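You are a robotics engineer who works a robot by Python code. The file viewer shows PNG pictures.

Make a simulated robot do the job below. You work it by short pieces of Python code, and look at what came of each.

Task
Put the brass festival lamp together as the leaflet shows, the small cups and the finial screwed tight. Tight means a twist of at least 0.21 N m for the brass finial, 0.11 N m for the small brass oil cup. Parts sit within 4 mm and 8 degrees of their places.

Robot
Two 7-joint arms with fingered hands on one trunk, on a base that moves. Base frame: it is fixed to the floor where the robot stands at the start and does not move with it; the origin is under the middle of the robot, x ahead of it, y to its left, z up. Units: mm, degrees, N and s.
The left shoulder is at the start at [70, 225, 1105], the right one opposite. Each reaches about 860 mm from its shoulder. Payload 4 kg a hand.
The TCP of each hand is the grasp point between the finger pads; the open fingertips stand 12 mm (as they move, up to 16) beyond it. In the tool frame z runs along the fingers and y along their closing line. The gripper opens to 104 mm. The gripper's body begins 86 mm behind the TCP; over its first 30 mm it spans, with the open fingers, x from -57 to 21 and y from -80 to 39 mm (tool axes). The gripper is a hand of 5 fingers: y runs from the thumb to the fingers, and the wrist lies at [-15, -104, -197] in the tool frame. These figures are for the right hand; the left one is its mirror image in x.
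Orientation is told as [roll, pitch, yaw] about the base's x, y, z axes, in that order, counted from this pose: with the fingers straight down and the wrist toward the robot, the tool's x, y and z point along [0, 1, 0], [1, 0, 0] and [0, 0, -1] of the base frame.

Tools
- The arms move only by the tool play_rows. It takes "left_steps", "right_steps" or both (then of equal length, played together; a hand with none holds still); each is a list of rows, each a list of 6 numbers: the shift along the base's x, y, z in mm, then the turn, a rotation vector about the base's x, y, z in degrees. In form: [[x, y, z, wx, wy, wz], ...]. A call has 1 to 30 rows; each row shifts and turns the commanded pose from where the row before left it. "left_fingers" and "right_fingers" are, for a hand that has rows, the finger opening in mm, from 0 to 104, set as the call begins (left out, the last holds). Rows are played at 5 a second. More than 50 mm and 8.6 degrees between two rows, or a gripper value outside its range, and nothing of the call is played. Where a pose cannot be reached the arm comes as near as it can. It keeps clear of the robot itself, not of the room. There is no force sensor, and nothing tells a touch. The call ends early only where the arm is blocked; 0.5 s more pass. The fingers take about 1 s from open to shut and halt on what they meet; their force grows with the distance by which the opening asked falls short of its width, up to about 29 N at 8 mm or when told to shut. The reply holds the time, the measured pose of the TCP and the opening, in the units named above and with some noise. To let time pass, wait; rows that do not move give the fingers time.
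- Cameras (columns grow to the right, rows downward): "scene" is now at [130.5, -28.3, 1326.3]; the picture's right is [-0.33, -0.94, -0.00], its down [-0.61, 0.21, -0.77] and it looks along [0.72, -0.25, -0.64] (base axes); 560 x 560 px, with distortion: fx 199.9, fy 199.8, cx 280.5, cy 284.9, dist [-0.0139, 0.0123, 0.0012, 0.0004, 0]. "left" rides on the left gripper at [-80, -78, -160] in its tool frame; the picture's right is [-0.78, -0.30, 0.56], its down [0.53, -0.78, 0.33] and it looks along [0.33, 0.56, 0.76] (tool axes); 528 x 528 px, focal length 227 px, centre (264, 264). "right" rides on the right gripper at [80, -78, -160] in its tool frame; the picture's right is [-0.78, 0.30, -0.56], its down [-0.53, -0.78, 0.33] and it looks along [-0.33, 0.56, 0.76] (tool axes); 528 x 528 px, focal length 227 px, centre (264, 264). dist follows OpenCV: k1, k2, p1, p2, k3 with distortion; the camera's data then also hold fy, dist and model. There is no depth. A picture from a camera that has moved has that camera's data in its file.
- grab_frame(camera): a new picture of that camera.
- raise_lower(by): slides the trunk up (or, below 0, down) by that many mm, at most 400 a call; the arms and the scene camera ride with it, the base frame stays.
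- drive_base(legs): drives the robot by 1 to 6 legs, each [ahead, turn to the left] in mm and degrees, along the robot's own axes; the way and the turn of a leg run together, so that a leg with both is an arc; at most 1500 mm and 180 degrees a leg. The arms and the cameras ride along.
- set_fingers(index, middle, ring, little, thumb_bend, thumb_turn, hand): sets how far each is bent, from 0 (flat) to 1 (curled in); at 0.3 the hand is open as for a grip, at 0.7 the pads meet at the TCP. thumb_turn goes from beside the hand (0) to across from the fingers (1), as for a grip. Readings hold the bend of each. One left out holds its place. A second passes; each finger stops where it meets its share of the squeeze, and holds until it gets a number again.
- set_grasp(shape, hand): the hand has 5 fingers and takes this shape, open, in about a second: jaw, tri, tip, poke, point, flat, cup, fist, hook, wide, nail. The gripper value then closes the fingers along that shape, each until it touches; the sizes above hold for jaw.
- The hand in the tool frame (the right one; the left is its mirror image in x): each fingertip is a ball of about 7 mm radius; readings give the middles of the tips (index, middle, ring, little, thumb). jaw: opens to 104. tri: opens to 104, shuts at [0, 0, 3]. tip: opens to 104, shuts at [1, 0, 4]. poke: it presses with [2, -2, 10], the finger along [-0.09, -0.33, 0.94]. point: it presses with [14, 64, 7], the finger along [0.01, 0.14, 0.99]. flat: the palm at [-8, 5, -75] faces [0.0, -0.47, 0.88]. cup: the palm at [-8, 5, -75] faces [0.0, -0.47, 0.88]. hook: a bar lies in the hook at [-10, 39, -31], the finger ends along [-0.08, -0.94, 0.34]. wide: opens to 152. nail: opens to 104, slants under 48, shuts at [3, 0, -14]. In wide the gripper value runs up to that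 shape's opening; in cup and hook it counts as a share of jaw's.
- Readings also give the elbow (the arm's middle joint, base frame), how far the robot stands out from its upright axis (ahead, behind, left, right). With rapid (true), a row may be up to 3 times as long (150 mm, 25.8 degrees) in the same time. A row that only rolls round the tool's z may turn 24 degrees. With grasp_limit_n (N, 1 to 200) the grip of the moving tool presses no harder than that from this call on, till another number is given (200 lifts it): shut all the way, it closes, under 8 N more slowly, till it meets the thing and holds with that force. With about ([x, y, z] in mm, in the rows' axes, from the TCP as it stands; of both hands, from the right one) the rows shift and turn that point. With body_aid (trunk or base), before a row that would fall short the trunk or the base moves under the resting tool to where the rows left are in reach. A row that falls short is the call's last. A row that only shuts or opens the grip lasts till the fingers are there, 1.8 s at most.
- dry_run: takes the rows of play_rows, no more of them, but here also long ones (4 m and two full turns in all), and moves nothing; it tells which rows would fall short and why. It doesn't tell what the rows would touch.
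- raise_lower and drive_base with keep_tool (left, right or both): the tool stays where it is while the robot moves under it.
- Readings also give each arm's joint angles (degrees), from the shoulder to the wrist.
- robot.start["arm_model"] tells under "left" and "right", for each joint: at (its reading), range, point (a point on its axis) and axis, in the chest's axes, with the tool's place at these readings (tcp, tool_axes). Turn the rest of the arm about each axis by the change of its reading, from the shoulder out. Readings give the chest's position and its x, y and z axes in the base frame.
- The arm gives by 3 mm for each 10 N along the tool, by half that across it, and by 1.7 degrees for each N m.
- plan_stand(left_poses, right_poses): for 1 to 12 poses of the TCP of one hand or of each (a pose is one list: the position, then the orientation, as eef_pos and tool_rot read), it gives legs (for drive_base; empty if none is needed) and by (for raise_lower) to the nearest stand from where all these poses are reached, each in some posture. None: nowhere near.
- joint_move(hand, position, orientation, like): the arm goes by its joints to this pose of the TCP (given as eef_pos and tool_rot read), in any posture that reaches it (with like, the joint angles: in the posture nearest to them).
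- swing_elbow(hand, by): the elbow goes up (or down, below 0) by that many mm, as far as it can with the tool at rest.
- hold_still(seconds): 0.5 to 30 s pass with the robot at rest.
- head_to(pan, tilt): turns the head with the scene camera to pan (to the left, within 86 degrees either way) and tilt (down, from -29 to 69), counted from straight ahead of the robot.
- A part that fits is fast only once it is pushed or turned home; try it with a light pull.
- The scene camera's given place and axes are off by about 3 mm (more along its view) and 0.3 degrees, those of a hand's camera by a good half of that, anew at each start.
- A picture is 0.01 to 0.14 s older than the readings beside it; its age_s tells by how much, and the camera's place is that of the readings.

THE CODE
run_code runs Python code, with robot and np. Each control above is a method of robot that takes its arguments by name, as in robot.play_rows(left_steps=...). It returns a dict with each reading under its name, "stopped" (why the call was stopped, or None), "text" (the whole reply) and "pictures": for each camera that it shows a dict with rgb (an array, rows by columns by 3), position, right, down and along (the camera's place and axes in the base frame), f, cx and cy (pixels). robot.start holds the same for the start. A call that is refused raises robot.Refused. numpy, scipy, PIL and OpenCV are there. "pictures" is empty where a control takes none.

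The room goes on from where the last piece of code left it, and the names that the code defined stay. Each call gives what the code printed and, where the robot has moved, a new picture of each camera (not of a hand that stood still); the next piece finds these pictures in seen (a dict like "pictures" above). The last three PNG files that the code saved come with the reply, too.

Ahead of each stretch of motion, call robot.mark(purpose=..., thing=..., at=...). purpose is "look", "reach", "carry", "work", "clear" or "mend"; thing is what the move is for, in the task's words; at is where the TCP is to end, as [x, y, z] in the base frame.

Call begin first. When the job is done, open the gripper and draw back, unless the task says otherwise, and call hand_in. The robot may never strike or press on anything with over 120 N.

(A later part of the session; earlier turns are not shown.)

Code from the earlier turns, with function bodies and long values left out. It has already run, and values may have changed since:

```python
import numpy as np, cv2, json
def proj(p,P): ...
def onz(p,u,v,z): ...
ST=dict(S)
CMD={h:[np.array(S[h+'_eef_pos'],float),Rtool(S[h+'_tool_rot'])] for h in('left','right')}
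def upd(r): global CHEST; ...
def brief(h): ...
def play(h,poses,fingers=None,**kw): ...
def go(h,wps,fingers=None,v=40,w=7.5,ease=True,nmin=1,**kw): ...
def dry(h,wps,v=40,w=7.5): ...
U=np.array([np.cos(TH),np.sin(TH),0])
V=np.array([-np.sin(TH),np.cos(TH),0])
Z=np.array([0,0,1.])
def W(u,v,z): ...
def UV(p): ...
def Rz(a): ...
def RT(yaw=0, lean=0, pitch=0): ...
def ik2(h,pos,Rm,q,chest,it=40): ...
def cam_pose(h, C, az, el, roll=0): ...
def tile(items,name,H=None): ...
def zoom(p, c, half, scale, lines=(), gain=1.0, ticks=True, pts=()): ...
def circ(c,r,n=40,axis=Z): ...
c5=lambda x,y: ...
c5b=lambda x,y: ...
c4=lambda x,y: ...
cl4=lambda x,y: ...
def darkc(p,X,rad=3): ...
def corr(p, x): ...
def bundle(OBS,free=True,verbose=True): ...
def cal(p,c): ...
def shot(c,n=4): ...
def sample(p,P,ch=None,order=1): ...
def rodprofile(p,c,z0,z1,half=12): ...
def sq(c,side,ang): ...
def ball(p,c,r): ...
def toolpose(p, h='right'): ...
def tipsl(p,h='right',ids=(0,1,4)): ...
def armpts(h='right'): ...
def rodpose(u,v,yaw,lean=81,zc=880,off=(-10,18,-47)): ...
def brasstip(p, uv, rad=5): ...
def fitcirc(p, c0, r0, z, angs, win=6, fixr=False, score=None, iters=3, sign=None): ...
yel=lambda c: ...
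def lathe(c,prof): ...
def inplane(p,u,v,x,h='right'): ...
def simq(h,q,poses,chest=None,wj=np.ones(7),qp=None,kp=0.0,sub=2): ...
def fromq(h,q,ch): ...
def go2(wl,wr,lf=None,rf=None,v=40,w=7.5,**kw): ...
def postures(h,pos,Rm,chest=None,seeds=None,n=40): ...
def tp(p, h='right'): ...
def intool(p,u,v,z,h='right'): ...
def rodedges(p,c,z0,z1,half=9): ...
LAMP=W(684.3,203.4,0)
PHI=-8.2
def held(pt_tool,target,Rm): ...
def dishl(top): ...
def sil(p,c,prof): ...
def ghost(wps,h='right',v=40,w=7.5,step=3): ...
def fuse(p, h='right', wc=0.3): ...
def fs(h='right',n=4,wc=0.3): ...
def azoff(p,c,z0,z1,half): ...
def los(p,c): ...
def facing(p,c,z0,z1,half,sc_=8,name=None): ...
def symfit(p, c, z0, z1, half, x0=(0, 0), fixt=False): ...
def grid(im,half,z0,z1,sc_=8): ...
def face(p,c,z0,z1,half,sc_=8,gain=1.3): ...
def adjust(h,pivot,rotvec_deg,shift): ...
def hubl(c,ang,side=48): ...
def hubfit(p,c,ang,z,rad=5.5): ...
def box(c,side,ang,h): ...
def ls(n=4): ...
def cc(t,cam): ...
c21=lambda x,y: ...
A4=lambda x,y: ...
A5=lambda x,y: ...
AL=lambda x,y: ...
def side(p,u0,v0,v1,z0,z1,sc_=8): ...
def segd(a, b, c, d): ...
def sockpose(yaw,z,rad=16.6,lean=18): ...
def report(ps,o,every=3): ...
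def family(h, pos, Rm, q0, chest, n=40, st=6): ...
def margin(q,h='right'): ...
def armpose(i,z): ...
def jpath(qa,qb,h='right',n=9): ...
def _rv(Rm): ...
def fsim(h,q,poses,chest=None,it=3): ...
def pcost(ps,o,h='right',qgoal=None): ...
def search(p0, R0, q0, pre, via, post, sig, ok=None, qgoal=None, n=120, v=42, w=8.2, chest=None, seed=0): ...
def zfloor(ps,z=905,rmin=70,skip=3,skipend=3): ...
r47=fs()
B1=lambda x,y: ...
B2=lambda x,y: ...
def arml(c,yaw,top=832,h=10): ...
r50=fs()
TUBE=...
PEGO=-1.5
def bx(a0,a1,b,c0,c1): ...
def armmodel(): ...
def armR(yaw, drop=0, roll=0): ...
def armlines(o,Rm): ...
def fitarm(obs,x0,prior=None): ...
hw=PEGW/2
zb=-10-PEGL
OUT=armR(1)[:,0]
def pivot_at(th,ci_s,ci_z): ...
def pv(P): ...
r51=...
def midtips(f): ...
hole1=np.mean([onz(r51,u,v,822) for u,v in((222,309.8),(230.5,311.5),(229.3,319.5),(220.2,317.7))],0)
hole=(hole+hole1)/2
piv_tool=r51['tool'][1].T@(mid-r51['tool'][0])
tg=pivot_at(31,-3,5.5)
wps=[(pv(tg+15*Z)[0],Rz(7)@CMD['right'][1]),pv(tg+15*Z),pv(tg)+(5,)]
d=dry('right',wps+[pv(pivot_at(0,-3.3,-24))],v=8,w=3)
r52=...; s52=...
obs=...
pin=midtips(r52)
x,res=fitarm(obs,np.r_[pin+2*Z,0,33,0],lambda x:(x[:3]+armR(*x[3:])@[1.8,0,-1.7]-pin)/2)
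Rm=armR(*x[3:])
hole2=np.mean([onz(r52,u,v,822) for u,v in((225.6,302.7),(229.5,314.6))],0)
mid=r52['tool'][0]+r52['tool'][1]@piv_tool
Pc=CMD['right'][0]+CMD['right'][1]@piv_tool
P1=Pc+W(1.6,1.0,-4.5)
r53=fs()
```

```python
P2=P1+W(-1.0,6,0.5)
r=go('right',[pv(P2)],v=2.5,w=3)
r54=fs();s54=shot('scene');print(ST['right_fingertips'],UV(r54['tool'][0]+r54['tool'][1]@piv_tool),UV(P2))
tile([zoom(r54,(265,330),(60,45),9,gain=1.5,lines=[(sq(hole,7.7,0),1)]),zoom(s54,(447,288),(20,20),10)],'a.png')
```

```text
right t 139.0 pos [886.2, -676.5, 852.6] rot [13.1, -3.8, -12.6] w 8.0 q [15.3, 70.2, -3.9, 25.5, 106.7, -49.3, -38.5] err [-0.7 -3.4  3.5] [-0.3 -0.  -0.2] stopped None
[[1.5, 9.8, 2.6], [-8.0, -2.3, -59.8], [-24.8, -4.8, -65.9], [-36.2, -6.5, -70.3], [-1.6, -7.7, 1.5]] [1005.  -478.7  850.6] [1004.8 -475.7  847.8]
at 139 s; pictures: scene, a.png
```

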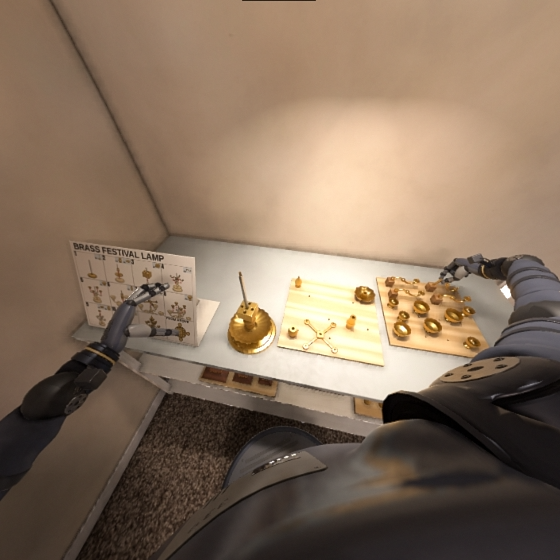

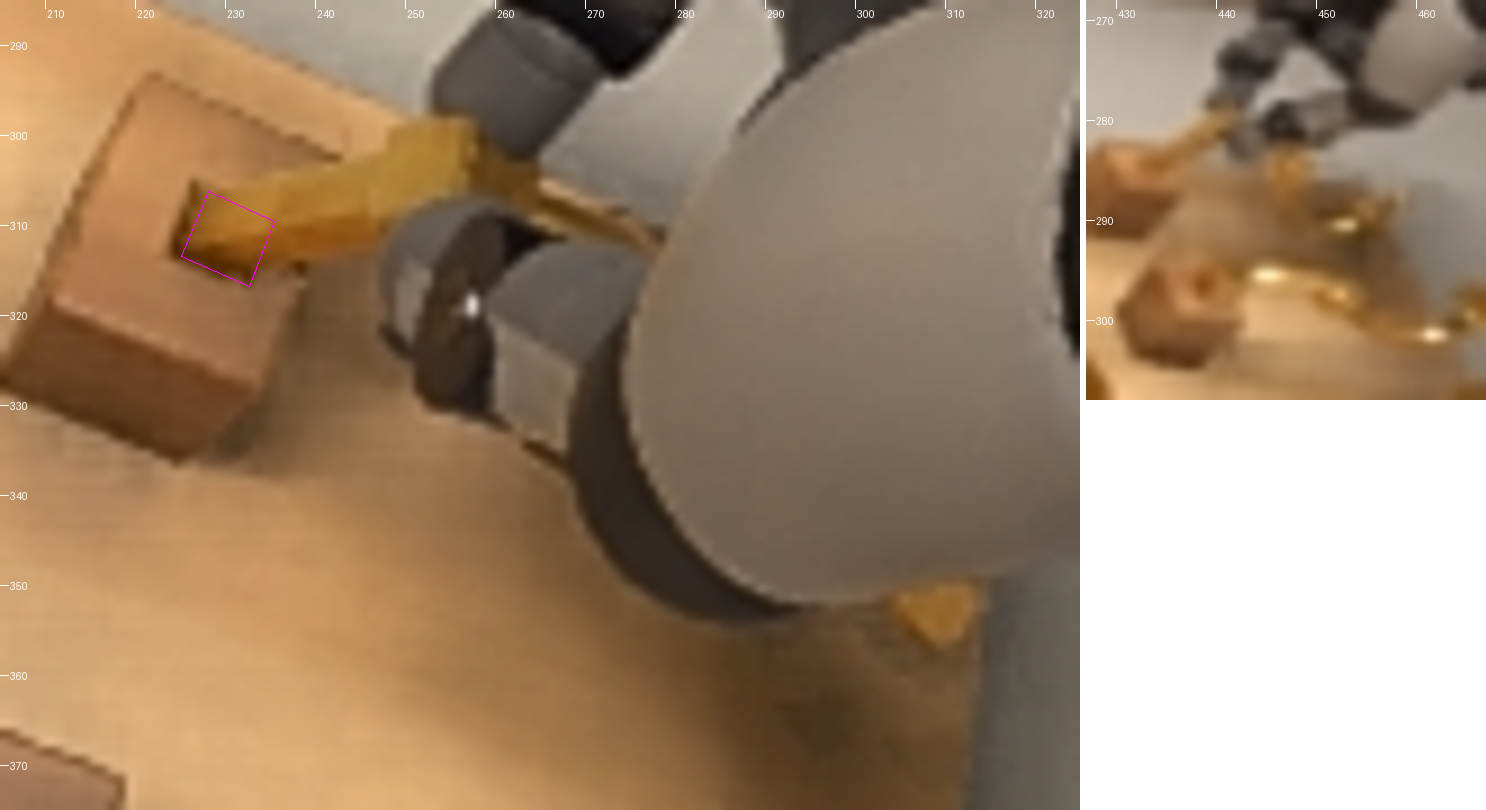

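```python
def hp_(s,z,du=0): p=hole+OUT*s+U*du;p[2]=z;return p
r=go('right',[pv(hp_(12,851,0.7)),pv(hp_(8.5,852,0.7))],v=2.5,w=3)
r55=fs(wc=0);s55=shot('scene');print(ST['right_fingertips'],UV(r55['tool'][0]+r55['tool'][1]@piv_tool)-UV(hole))
tile([zoom(r55,(270,330),(62,45),9,gain=1.5,lines=[(sq(hole,7.7,0),1)]),zoom(s55,(447,288),(20,20),10)],'a.png')
```

```text
right t 139.9 pos [888.3, -673.2, 854.7] rot [13.0, -3.8, -12.5] w 8.0 q [10.4, 71.2, -2.4, 29.6, 107.8, -48.0, -35.6] err [ 0.7 -3.9  1.4] [-0.4 -0.  -0.1] stopped None
[[1.5, 9.8, 2.6], [-8.0, -2.3, -59.8], [-24.8, -4.8, -65.9], [-36.2, -6.5, -70.3], [-1.6, -7.7, 1.5]] [  2.1 -12.1  32.2]
at 140 s; pictures: scene, right, a.png
```

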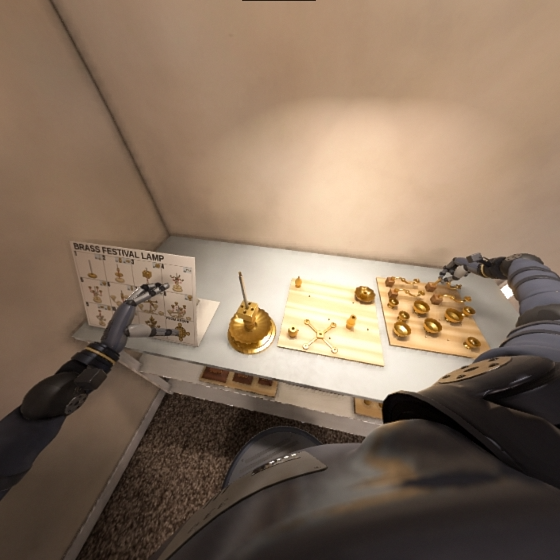

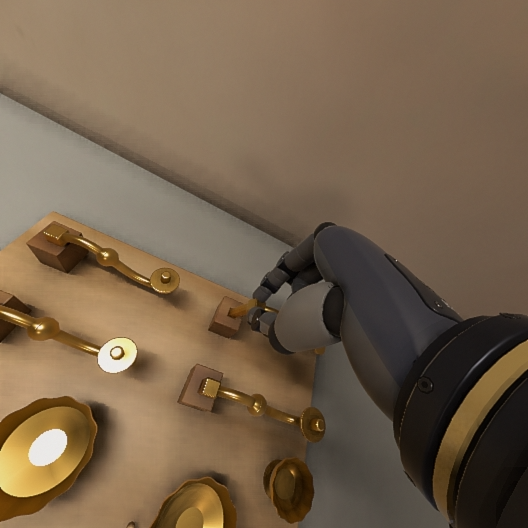

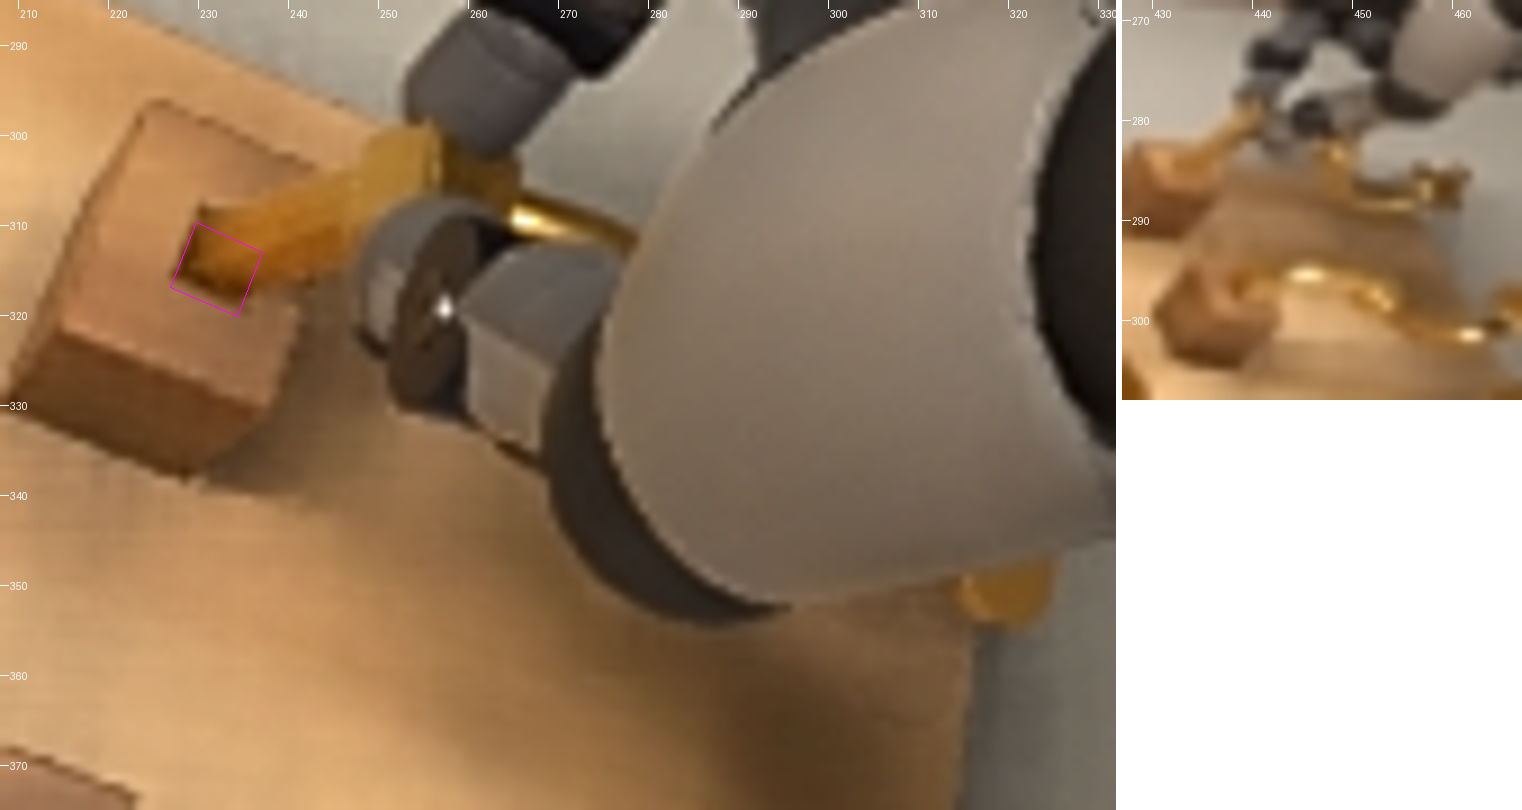

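```python
r=go('right',[pv(hp_(4,852,0.3)),pv(hp_(0.5,850,0.3))],v=2.5,w=3)
r56=fs(wc=0);s56=shot('scene');print(ST['right_fingertips'],UV(r56['tool'][0]+r56['tool'][1]@piv_tool)-UV(hole))
tile([zoom(r56,(275,330),(65,45),9,gain=1.5,lines=[(sq(hole,7.7,0),1)]),zoom(s56,(447,288),(20,20),10)],'a.png')
```

```text
right t 141.4 pos [887.9, -662.3, 852.3] rot [13.1, -3.7, -12.4] w 8.0 q [6.8, 71.3, -1.5, 33.2, 108.4, -46.2, -33.1] err [-0.8 -0.9  1. ] [-0.3  0.1  0. ] stopped None
[[1.5, 9.8, 2.6], [-8.0, -2.3, -59.8], [-24.8, -4.8, -65.9], [-36.2, -6.5, -70.3], [1.2, -8.8, 2.5]] [ 0.7 -2.  28.9]
at 141 s; pictures: scene, right, a.png
```

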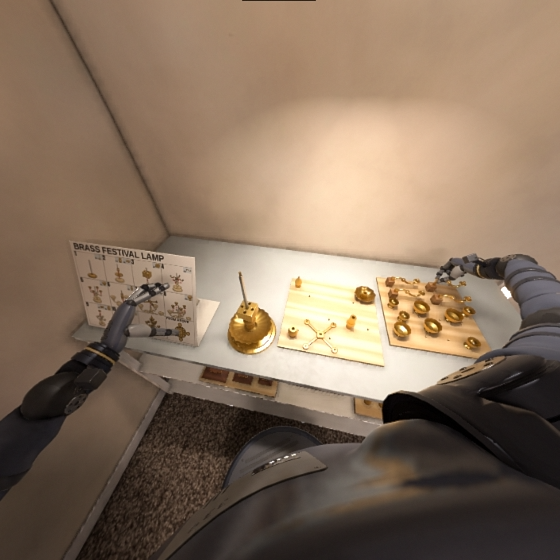

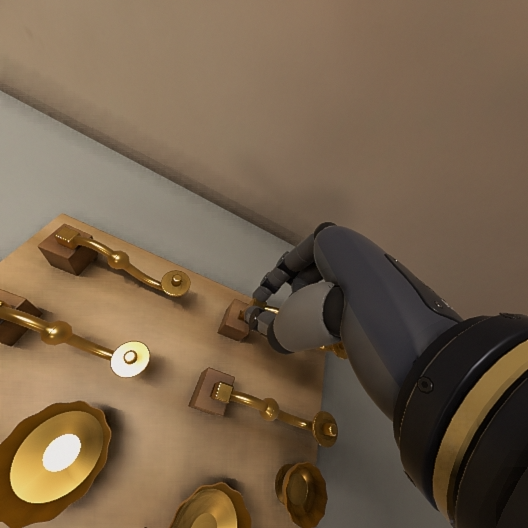

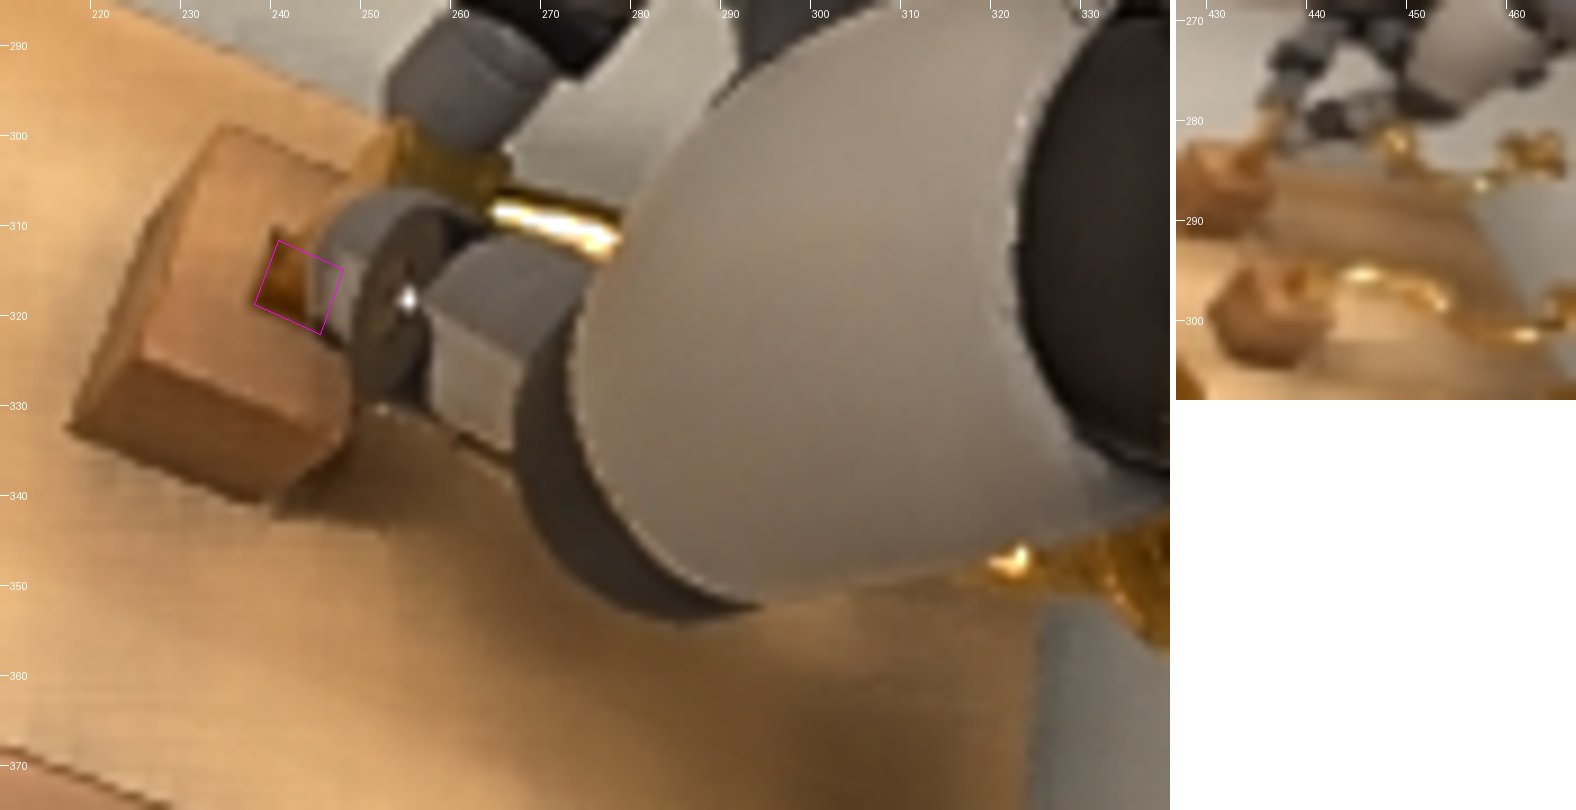

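```python
r=go('right',[pv(hp_(2,843,0)),pv(hp_(2,831,0))],v=4.5,w=3)
r=play('right',[tuple(CMD['right'])],fingers=26)
r57=fs()
KN={1:W(1000,-345.2,829),2:W(935,-346.3,829),3:W(1004.6,-505,829),4:W(938,-506.5,829)}
Rk=RT(1.5,10)
def knobpose(i,dz=0): return (KN[i]+dz*Z-Rk@np.array([0,0,3.2]),Rk)
p0,R1=CMD['right']
robot.mark(purpose="mend",thing="lamp arm (first)",at=knobpose(3)[0].tolist())
wps=[(p0+25*Z,R1),(knobpose(3,52)[0]+15*V,RT(0,10))]
d=dry('right',wps,v=20)
if 'every row' in d['text']:
    r=go('right',wps,v=20)
    r=upd(robot.raise_lower(by=-55,keep_tool='both'));brief('right');brief('left')
    r=upd(robot.set_grasp(shape='tri',hand='right'))
    r58=fs(wc=0)
    Rg_=armR(1.5);og=hole+OUT*1.5;og[2]=832
    tile([zoom(r57,(275,325),(65,42),6,gain=1.4),zoom(r58,KN[3],(65,42),7,gain=1.4,lines=armlines(og,Rg_))],'a.png')
```

```text
right t 143.1 pos [888.6, -660.7, 832.4] rot [13.4, -3.7, -12.3] w 8.4 q [12.6, 68.5, -2.9, 27.8, 106.8, -47.1, -37.6] err [0.5 2.1 0.1] [-0.  -0.   0.1] stopped None
every row is in reach
right fingertips at the last pose, as now bent (base frame): [[904.0, -689.0, 881.0], [876.0, -702.0, 933.0], [871.0, -718.0, 938.0], [866.0, -731.0, 943.0], [863.0, -681.0, 882.0]]
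right t 146.1 pos [883.2, -685.1, 884.2] rot [9.8, 0.1, -11.8] w 25.4 q [20.3, 73.7, -8.3, 26.5, 100.1, -53.9, -33.3] err [0.1 0.5 0. ] [-0.2  0.1  0. ] stopped None
right t 147.7 pos [883.4, -685.4, 884.5] rot [9.8, 0.1, -11.8] w 25.4 q [11.6, 80.5, -5.9, 34.3, 104.7, -55.3, -26.5] err [0.3 0.2 0.3] [-0.2  0.1  0. ] stopped None
left t 147.7 pos [652.0, 238.0, 1003.8] rot [-49.0, -37.5, 18.1] w 103.8 q [9.7, 53.0, -20.6, 129.6, 42.8, -19.9, 49.8] err [-0.1  0.2  0. ] [ 0.2 -0.   0. ] stopped None
at 149 s; pictures: scene, right, a.png
```

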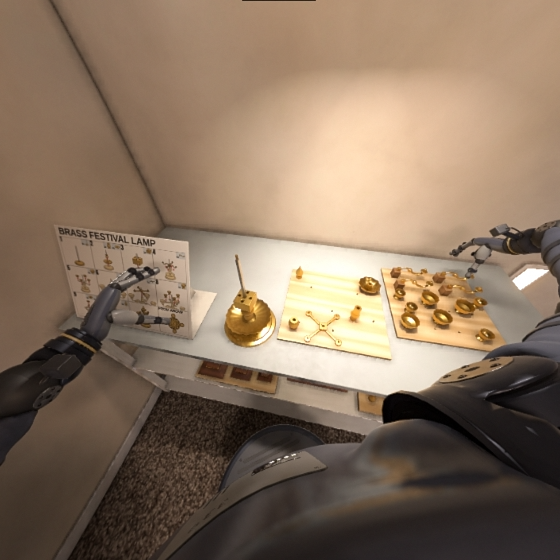

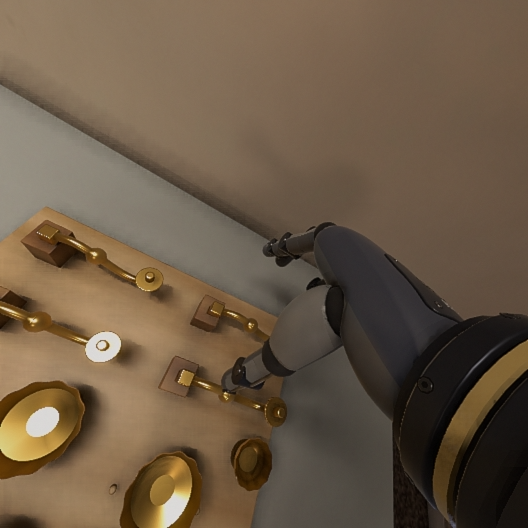

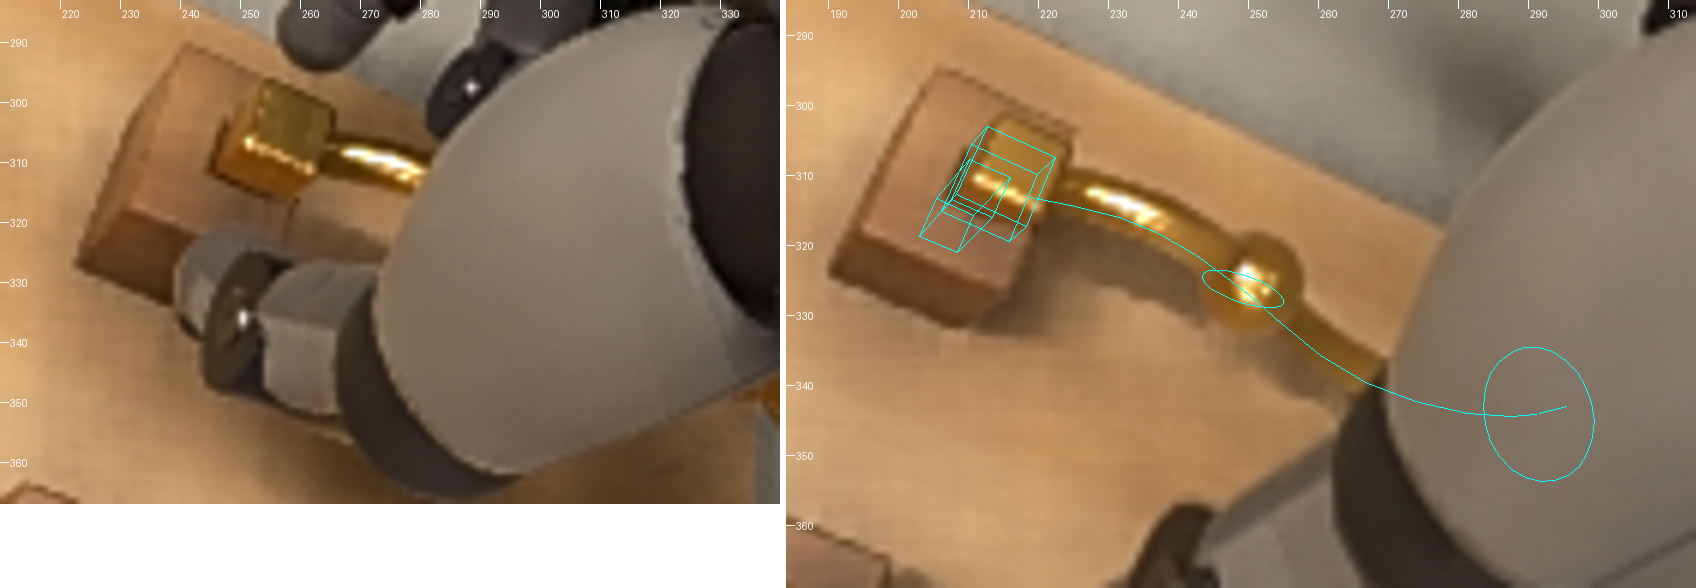

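```python
f=fs();X=onz(f,250.4,325.4,829);print(UV(X),UV(onz(f,216.8,307.6,833)))
KN[3]=X
g=knobpose(3)
wps=[(g[0]+32*Z,Rk,10),(g[0]+12*Z,Rk,10),g+(7,)]
d=dry('right',wps,v=10)
if 'every row' in d['text']:
    r=go('right',wps,fingers=30,v=10)
    r59=fs();print(ST['right_fingertips'])
    tile([zoom(r59,(258,310),(55,42),9,gain=1.4,lines=tipsl(r59)+[(ball(r59,KN[3],7.6),1)])],'a.png')
```

```text
[1006.  -505.5  829. ] [1006.1 -464.7  833. ]
right hand would fall short: row 6 (row 6: the arm is stretched; short by 8.0 mm and 0.0 degrees; the last pose is in reach with the trunk moved by -50.0 mm; with body_aid the robot looks for a place from which the rows are in reach)
right fingertips at the last pose, as now bent (base frame): [[942.0, -703.0, 831.0], [939.0, -720.0, 827.0], [869.0, -734.0, 883.0], [866.0, -745.0, 887.0], [823.0, -690.0, 832.0]]
at 152 s; pictures: scene
```

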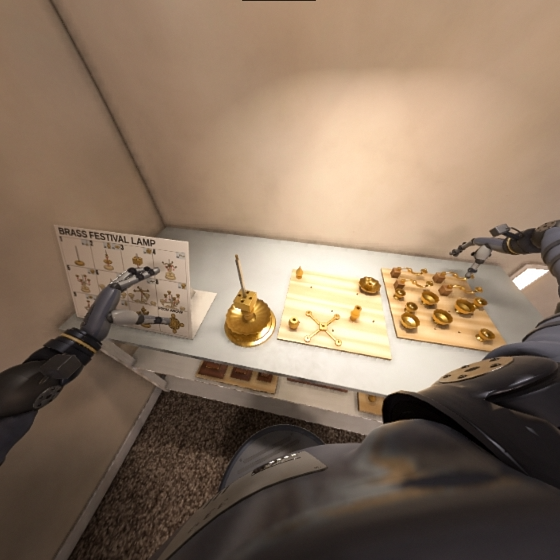

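```python
def ringc(p,X,rad):
    u,v=proj(p,X);return u,v
pin2={'r47':(r47,143.9,358.4),'r58':(f,None,None)}
tile([zoom(p_,W(935.6,-396.9,841),(22,22),7,pts=[W(935.6,-396.9,841)]) for p_ in(r47,r50,r53,r56,f)],'a.png')
tile([zoom(p_,W(999,-395.5,841),(22,22),7,pts=[W(999,-395.5,841)]) for p_ in(r47,r50,r53,r56,f)],'b.png')
print(ST['chest position'],ST['chest axes'],ST['trunk travel left (down, up)'],armpts()[0][[1,5]])
```

```text
[232.2, -50.9, 1154.7] [[0.9341, 0.357, -0.0001], [-0.357, 0.9341, 0.0002], [0.0001, -0.0001, 1.0]] [-649.0, 291.0] [[ 417.9 -153.8 1154.7]
 [ 900.6 -540.3 1076.5]]
at 152 s; pictures: a.png, b.png
```

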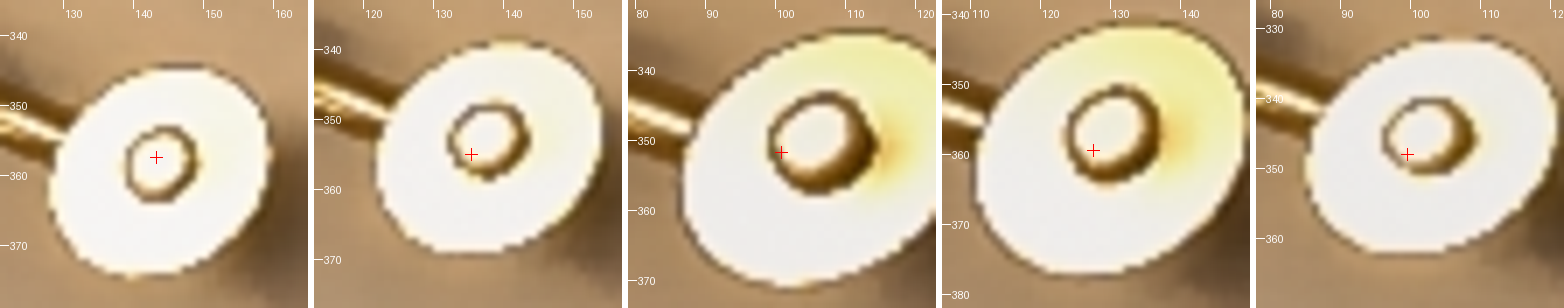

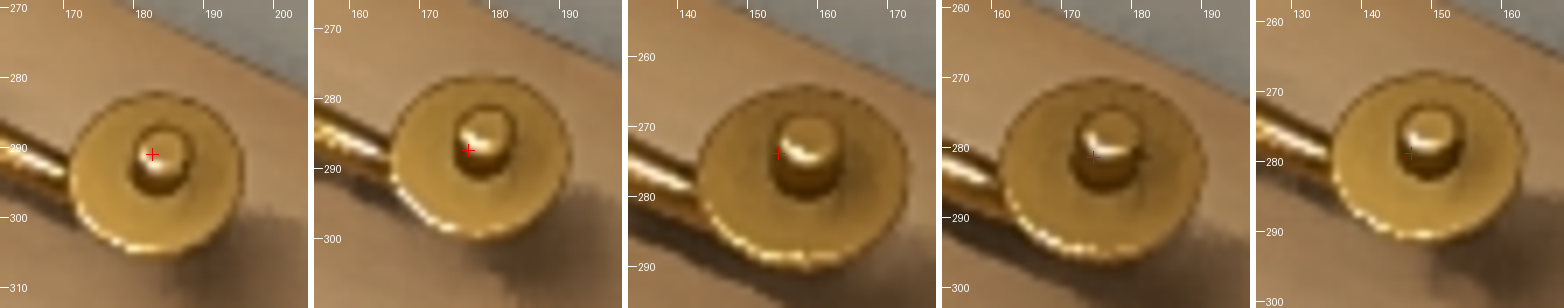

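```python
wps=[(g[0]+48*Z,Rk)]
d=dry('right',wps,v=6)
if 'every row' in d['text']:
    r=go('right',wps,fingers=30,v=4)
    c0=CMD['right'][0].copy()
    r=upd(robot.raise_lower(by=-45,keep_tool='left'));CMD['right'][0]=c0-45*Z;brief('right');brief('left')
    r59=fs();print(ST['right_fingertips'])
    tile([zoom(r59,(258,310),(55,42),9,gain=1.4,lines=tipsl(r59)+[(ball(r59,KN[3],7.6),1)])],'a.png')
```

```text
every row is in reach
right fingertips at the last pose, as now bent (base frame): [[942.0, -703.0, 879.0], [938.0, -720.0, 875.0], [869.0, -734.0, 931.0], [866.0, -745.0, 935.0], [823.0, -690.0, 880.0]]
right t 155.6 pos [881.6, -701.1, 879.9] rot [10.1, 0.1, -10.2] w 29.1 q [35.1, 75.9, -12.7, 20.4, 94.3, -61.5, -37.0] err [ 0.4  0.  -0.3] [0.1 0.1 0.1] stopped None
right t 156.9 pos [880.7, -700.8, 835.9] rot [10.2, -0.1, -10.4] w 27.7 q [35.6, 76.4, -14.7, 20.7, 95.7, -61.4, -36.7] err [-0.5  0.3  0.7] [ 0.2 -0.1 -0.1] stopped None
left t 156.9 pos [652.9, 238.1, 1003.7] rot [-49.0, -37.5, 18.1] w 103.8 q [15.9, 54.0, -18.4, 132.5, 46.0, -27.1, 53.2] err [ 0.8  0.3 -0.1] [ 0.2 -0.   0. ] stopped None
[[8.9, 20.7, 4.7], [-9.1, 22.1, 4.0], [-24.5, -7.2, -56.1], [-36.5, -6.7, -62.0], [0.0, -22.9, 3.1]]
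at 157 s; pictures: scene, right, a.png
```

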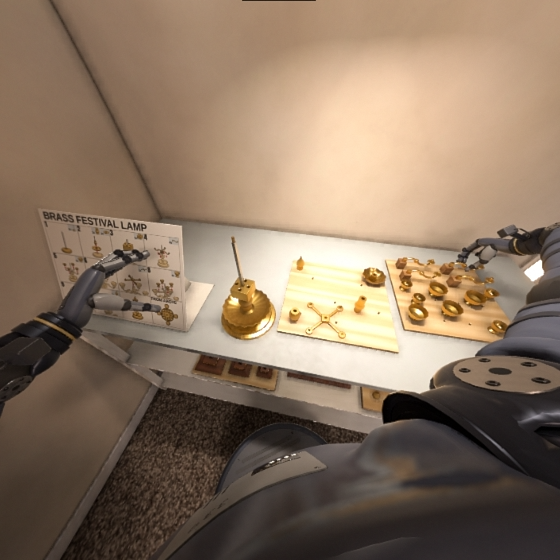

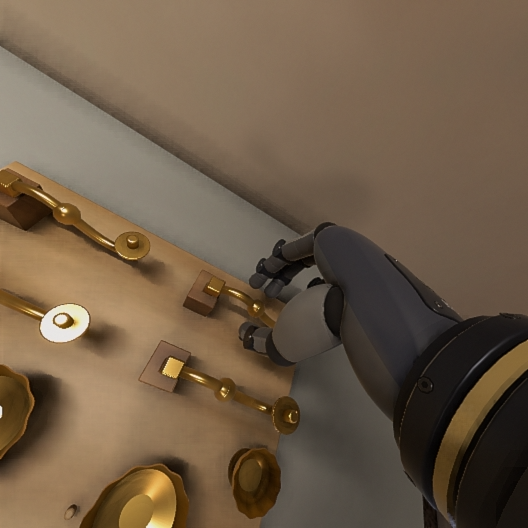

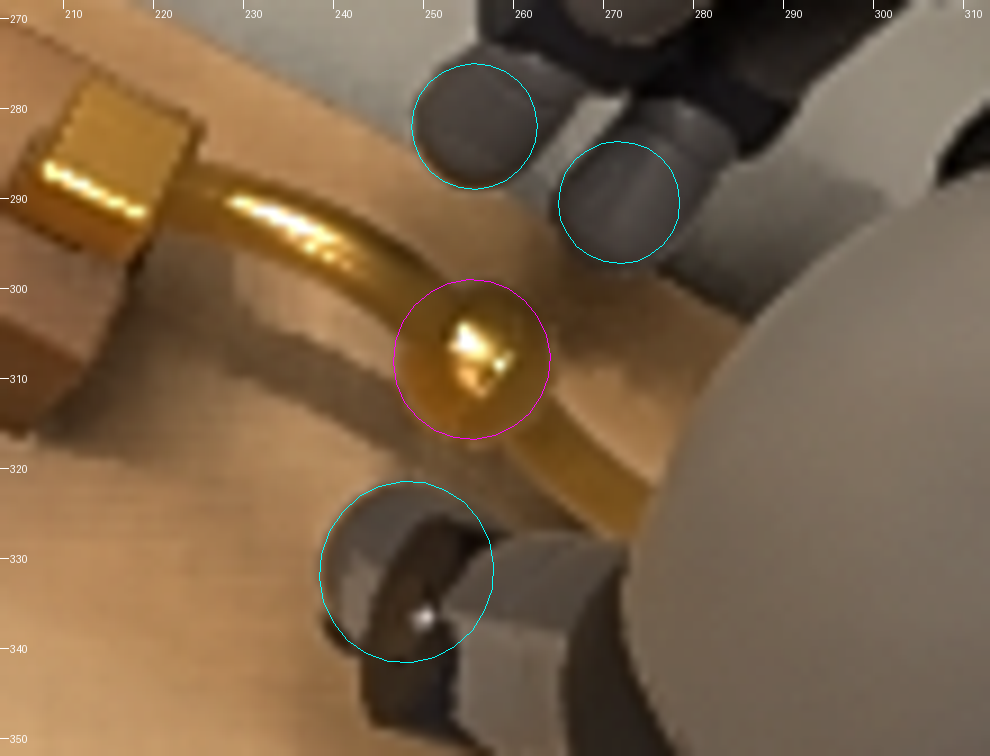

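```python
r=go('right',[(g[0]-0.3*Z,Rk)],v=3)
r60=fs()
r=play('right',[tuple(CMD['right'])],fingers=0,grasp_limit_n=22);brief('right');print(ST['right_fingertips'])
r61=fs()
tile([zoom(r60,(258,315),(60,45),6,gain=1.4,lines=[(ball(r60,KN[3],7.6),1)]),zoom(r61,(258,315),(60,45),6,gain=1.4,lines=tipsl(r61)+[(ball(r61,KN[3],7.6),1)])],'a.png')
```

```text
right t 157.6 pos [881.5, -701.3, 832.0] rot [10.2, 0.0, -10.4] w 27.7 q [35.0, 76.2, -14.4, 20.5, 96.0, -61.1, -37.0] err [ 0.3 -0.2  0.1] [ 0.2 -0.  -0.1] stopped None
right t 159.1 pos [882.5, -700.6, 831.0] rot [10.1, 0.0, -10.2] w 7.6 q [34.9, 76.2, -14.3, 20.5, 96.0, -61.1, -37.0] err [ 1.3  0.5 -0.9] [ 0.1 -0.   0.1] stopped None
[[9.1, 7.8, 4.1], [-9.0, 8.5, 3.5], [-25.2, -6.7, -57.8], [-36.0, -8.2, -64.2], [-0.1, -12.0, 2.3]]
at 159 s; pictures: scene, right, a.png
```

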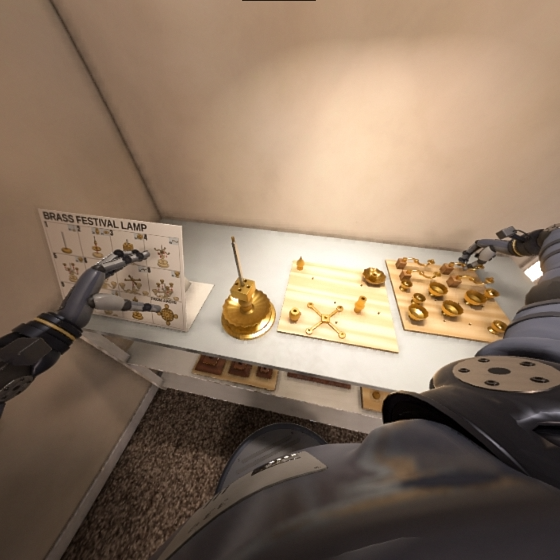

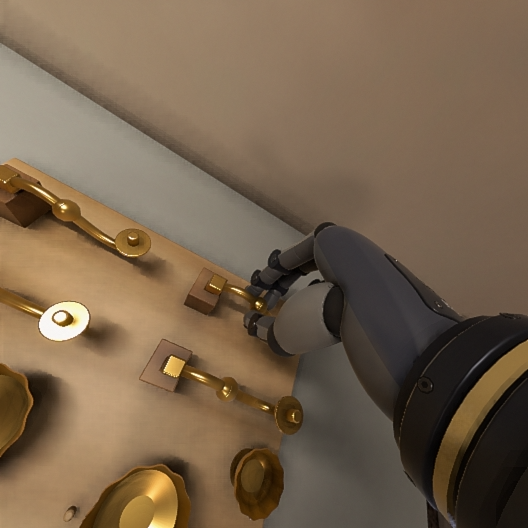

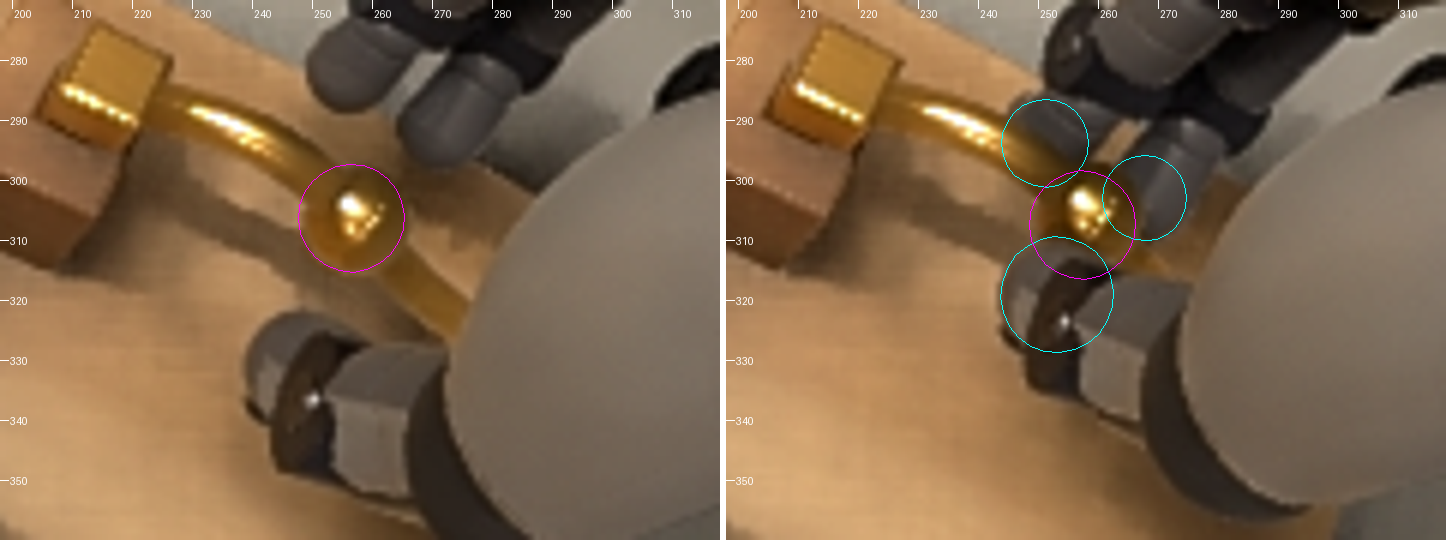

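```python
robot.mark(purpose="carry",thing="lamp arm (first)",at=sockpose(81.8,931,58,10)[0].tolist())
c0=CMD['right'][0].copy()
r=upd(robot.raise_lower(by=50,keep_tool='left'));CMD['right'][0]=c0+50*Z;brief('right');print(ST['right_fingertips'])
r62=fs();s62=shot('scene')
tile([zoom(r61,(258,315),(70,50),5,gain=1.4),zoom(r62,(258,315),(70,50),5,gain=1.4),zoom(s62,KN[3]+45*Z,(25,25),8)],'a.png')
```

```text
right t 160.6 pos [881.1, -700.3, 882.0] rot [10.2, -0.1, -10.3] w 6.2 q [34.3, 75.9, -12.8, 20.6, 95.1, -61.1, -37.0] err [-0.1  0.8  0.1] [ 0.2 -0.1  0. ] stopped None
[[9.1, 7.8, 4.1], [-9.0, 8.5, 3.5], [-24.5, -4.4, -65.1], [-36.5, -5.4, -70.0], [0.1, -11.9, 2.2]]
at 161 s; pictures: scene, right, a.png
```

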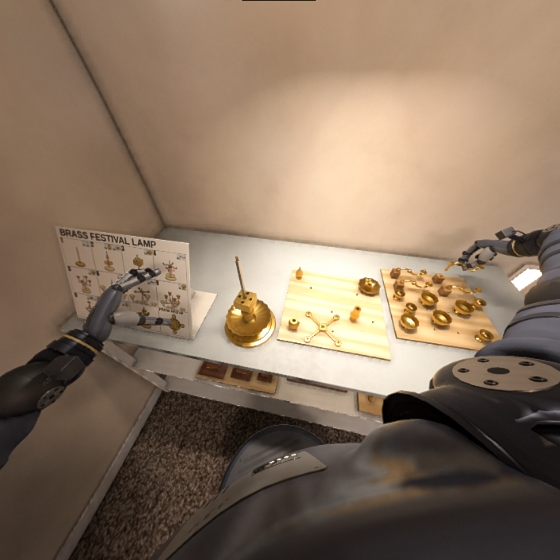

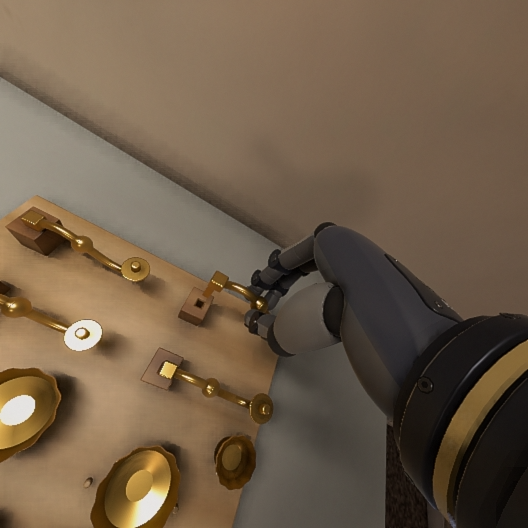

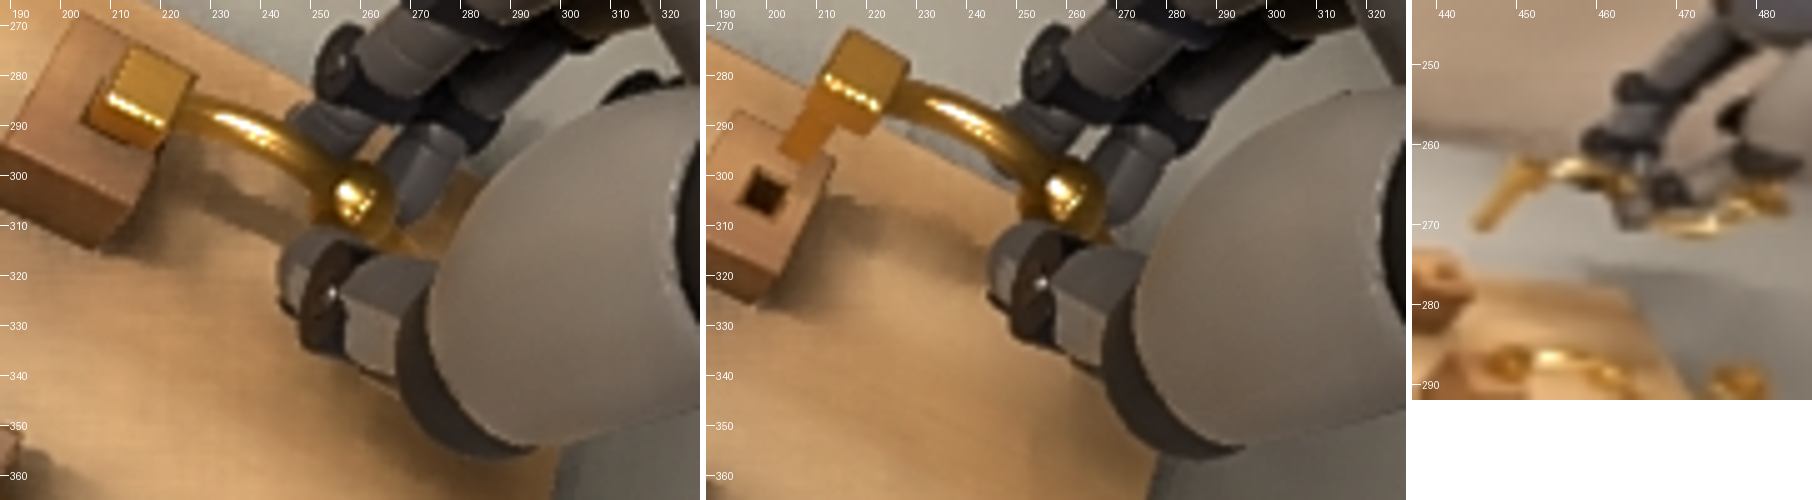

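```python
LAMPR=W(685.6,203.2,0);HT=924
def armhover(yaw,dz,lean=10,rad=59,dyaw=0):
    Rm=RT(yaw+dyaw,lean);return (LAMPR+Rz(yaw)@(-V)*rad+(HT+7+dz)*Z-Rm@np.array([0,0,3.2]),Rm)
p0,R1=CMD['right']
def okf(ps): return zfloor(ps,935,90,4,5)
hv=armhover(81.8,38,dyaw=2.5)
wps,ps,o=search(p0,R1,ST['right_joint angles'],[],[[960,-400,950,10,12,0],[860,0,990,55,12,0]],[(hv[0]+W(25,-25,18),hv[1]),hv+(18,)],[35,35,15,12,5,6],ok=okf,qgoal=np.array([55,40,-45,90,85,-80,5]),n=150,v=38,w=7)
report(ps,o)
d=dry('right',wps,v=38,w=7)
if 'every row' in d['text']:
    r=play('right',ps);brief('right');print(ST['right_fingertips'])
    r63=fs();l63=shot('left')
    tile([zoom(r63,(215,300),(60,50),7,gain=1.5,lines=hubl(LAMPR+HT*Z,PHI)),zoom(l63,LAMP+950*Z,(55,50),7,gain=1.5,lines=hubl(LAMP+HT*Z,PHI))],'a.png')
```

```text
cost 41.4 via [[1048.0, -368.0, 934.0, 13.0, 4.0, -6.0], [941.0, 15.0, 975.0, 54.0, 15.0, -2.0]] rows 24
[1011. -489.  888.] yaw 3 [ 30.  77. -13.  27.  96. -61. -33.] elb [ 640. -391. 1101.] fore-rod 596 cam-rod 689 e 0.1
[1042. -387.  926.] yaw 12 [ 47.  73. -23.  40.  79. -69. -21.] elb [ 662. -369. 1102.] fore-rod 573 cam-rod 609 e 0.1
[1024. -280.  943.] yaw 23 [ 41.  74. -22.  59.  83. -72. -13.] elb [ 656. -375. 1097.] fore-rod 574 cam-rod 522 e 0.0
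[ 993. -171.  955.] yaw 34 [ 42.  71. -23.  72.  84. -74.  -8.] elb [ 664. -362. 1084.] fore-rod 529 cam-rod 437 e 0.0
[963. -63. 967.] yaw 46 [ 48.  62. -26.  78.  82. -78.  -5.] elb [ 687. -321. 1064.] fore-rod 458 cam-rod 356 e 0.0
[918.  37. 977.] yaw 58 [ 53.  53. -30.  83.  82. -81.  -5.] elb [ 706. -273. 1048.] fore-rod 380 cam-rod 276 e 0.0
[834. 112. 985.] yaw 73 [ 54.  47. -33.  95.  81. -83.  -3.] elb [ 713. -240. 1035.] fore-rod 286 cam-rod 191 e 0.0
[761. 178. 984.] yaw 84 [ 57.  38. -39. 100.  79. -84.  -1.] elb [ 719. -190. 1025.] fore-rod 204 cam-rod 128 e 0.0
[745. 195. 972.] yaw 84 [ 56.  36. -41. 102.  76. -83.   1.] elb [ 717. -180. 1017.] fore-rod 177 cam-rod 106 e 0.1
every row is in reach
right fingertips at the last pose, as now bent (base frame): [[762.0, 49.0, 971.0], [779.0, 45.0, 968.0], [801.0, 23.0, 1033.0], [813.0, 18.0, 1036.0], [765.0, 28.0, 971.0]]
right t 166.2 pos [767.9, 38.8, 971.4] rot [9.9, -0.2, 72.5] w 5.7 q [55.2, 35.7, -39.9, 101.9, 75.6, -83.3, 0.9] err [-0.7  0.4 -0.8] [ 0.2 -0.2 -0. ] stopped None
[[11.5, 7.1, 3.2], [-9.9, 8.5, 3.3], [-24.9, -3.7, -66.4], [-37.0, -4.6, -69.5], [0.1, -11.9, 2.2]]
at 166 s; pictures: scene, right, a.png
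```

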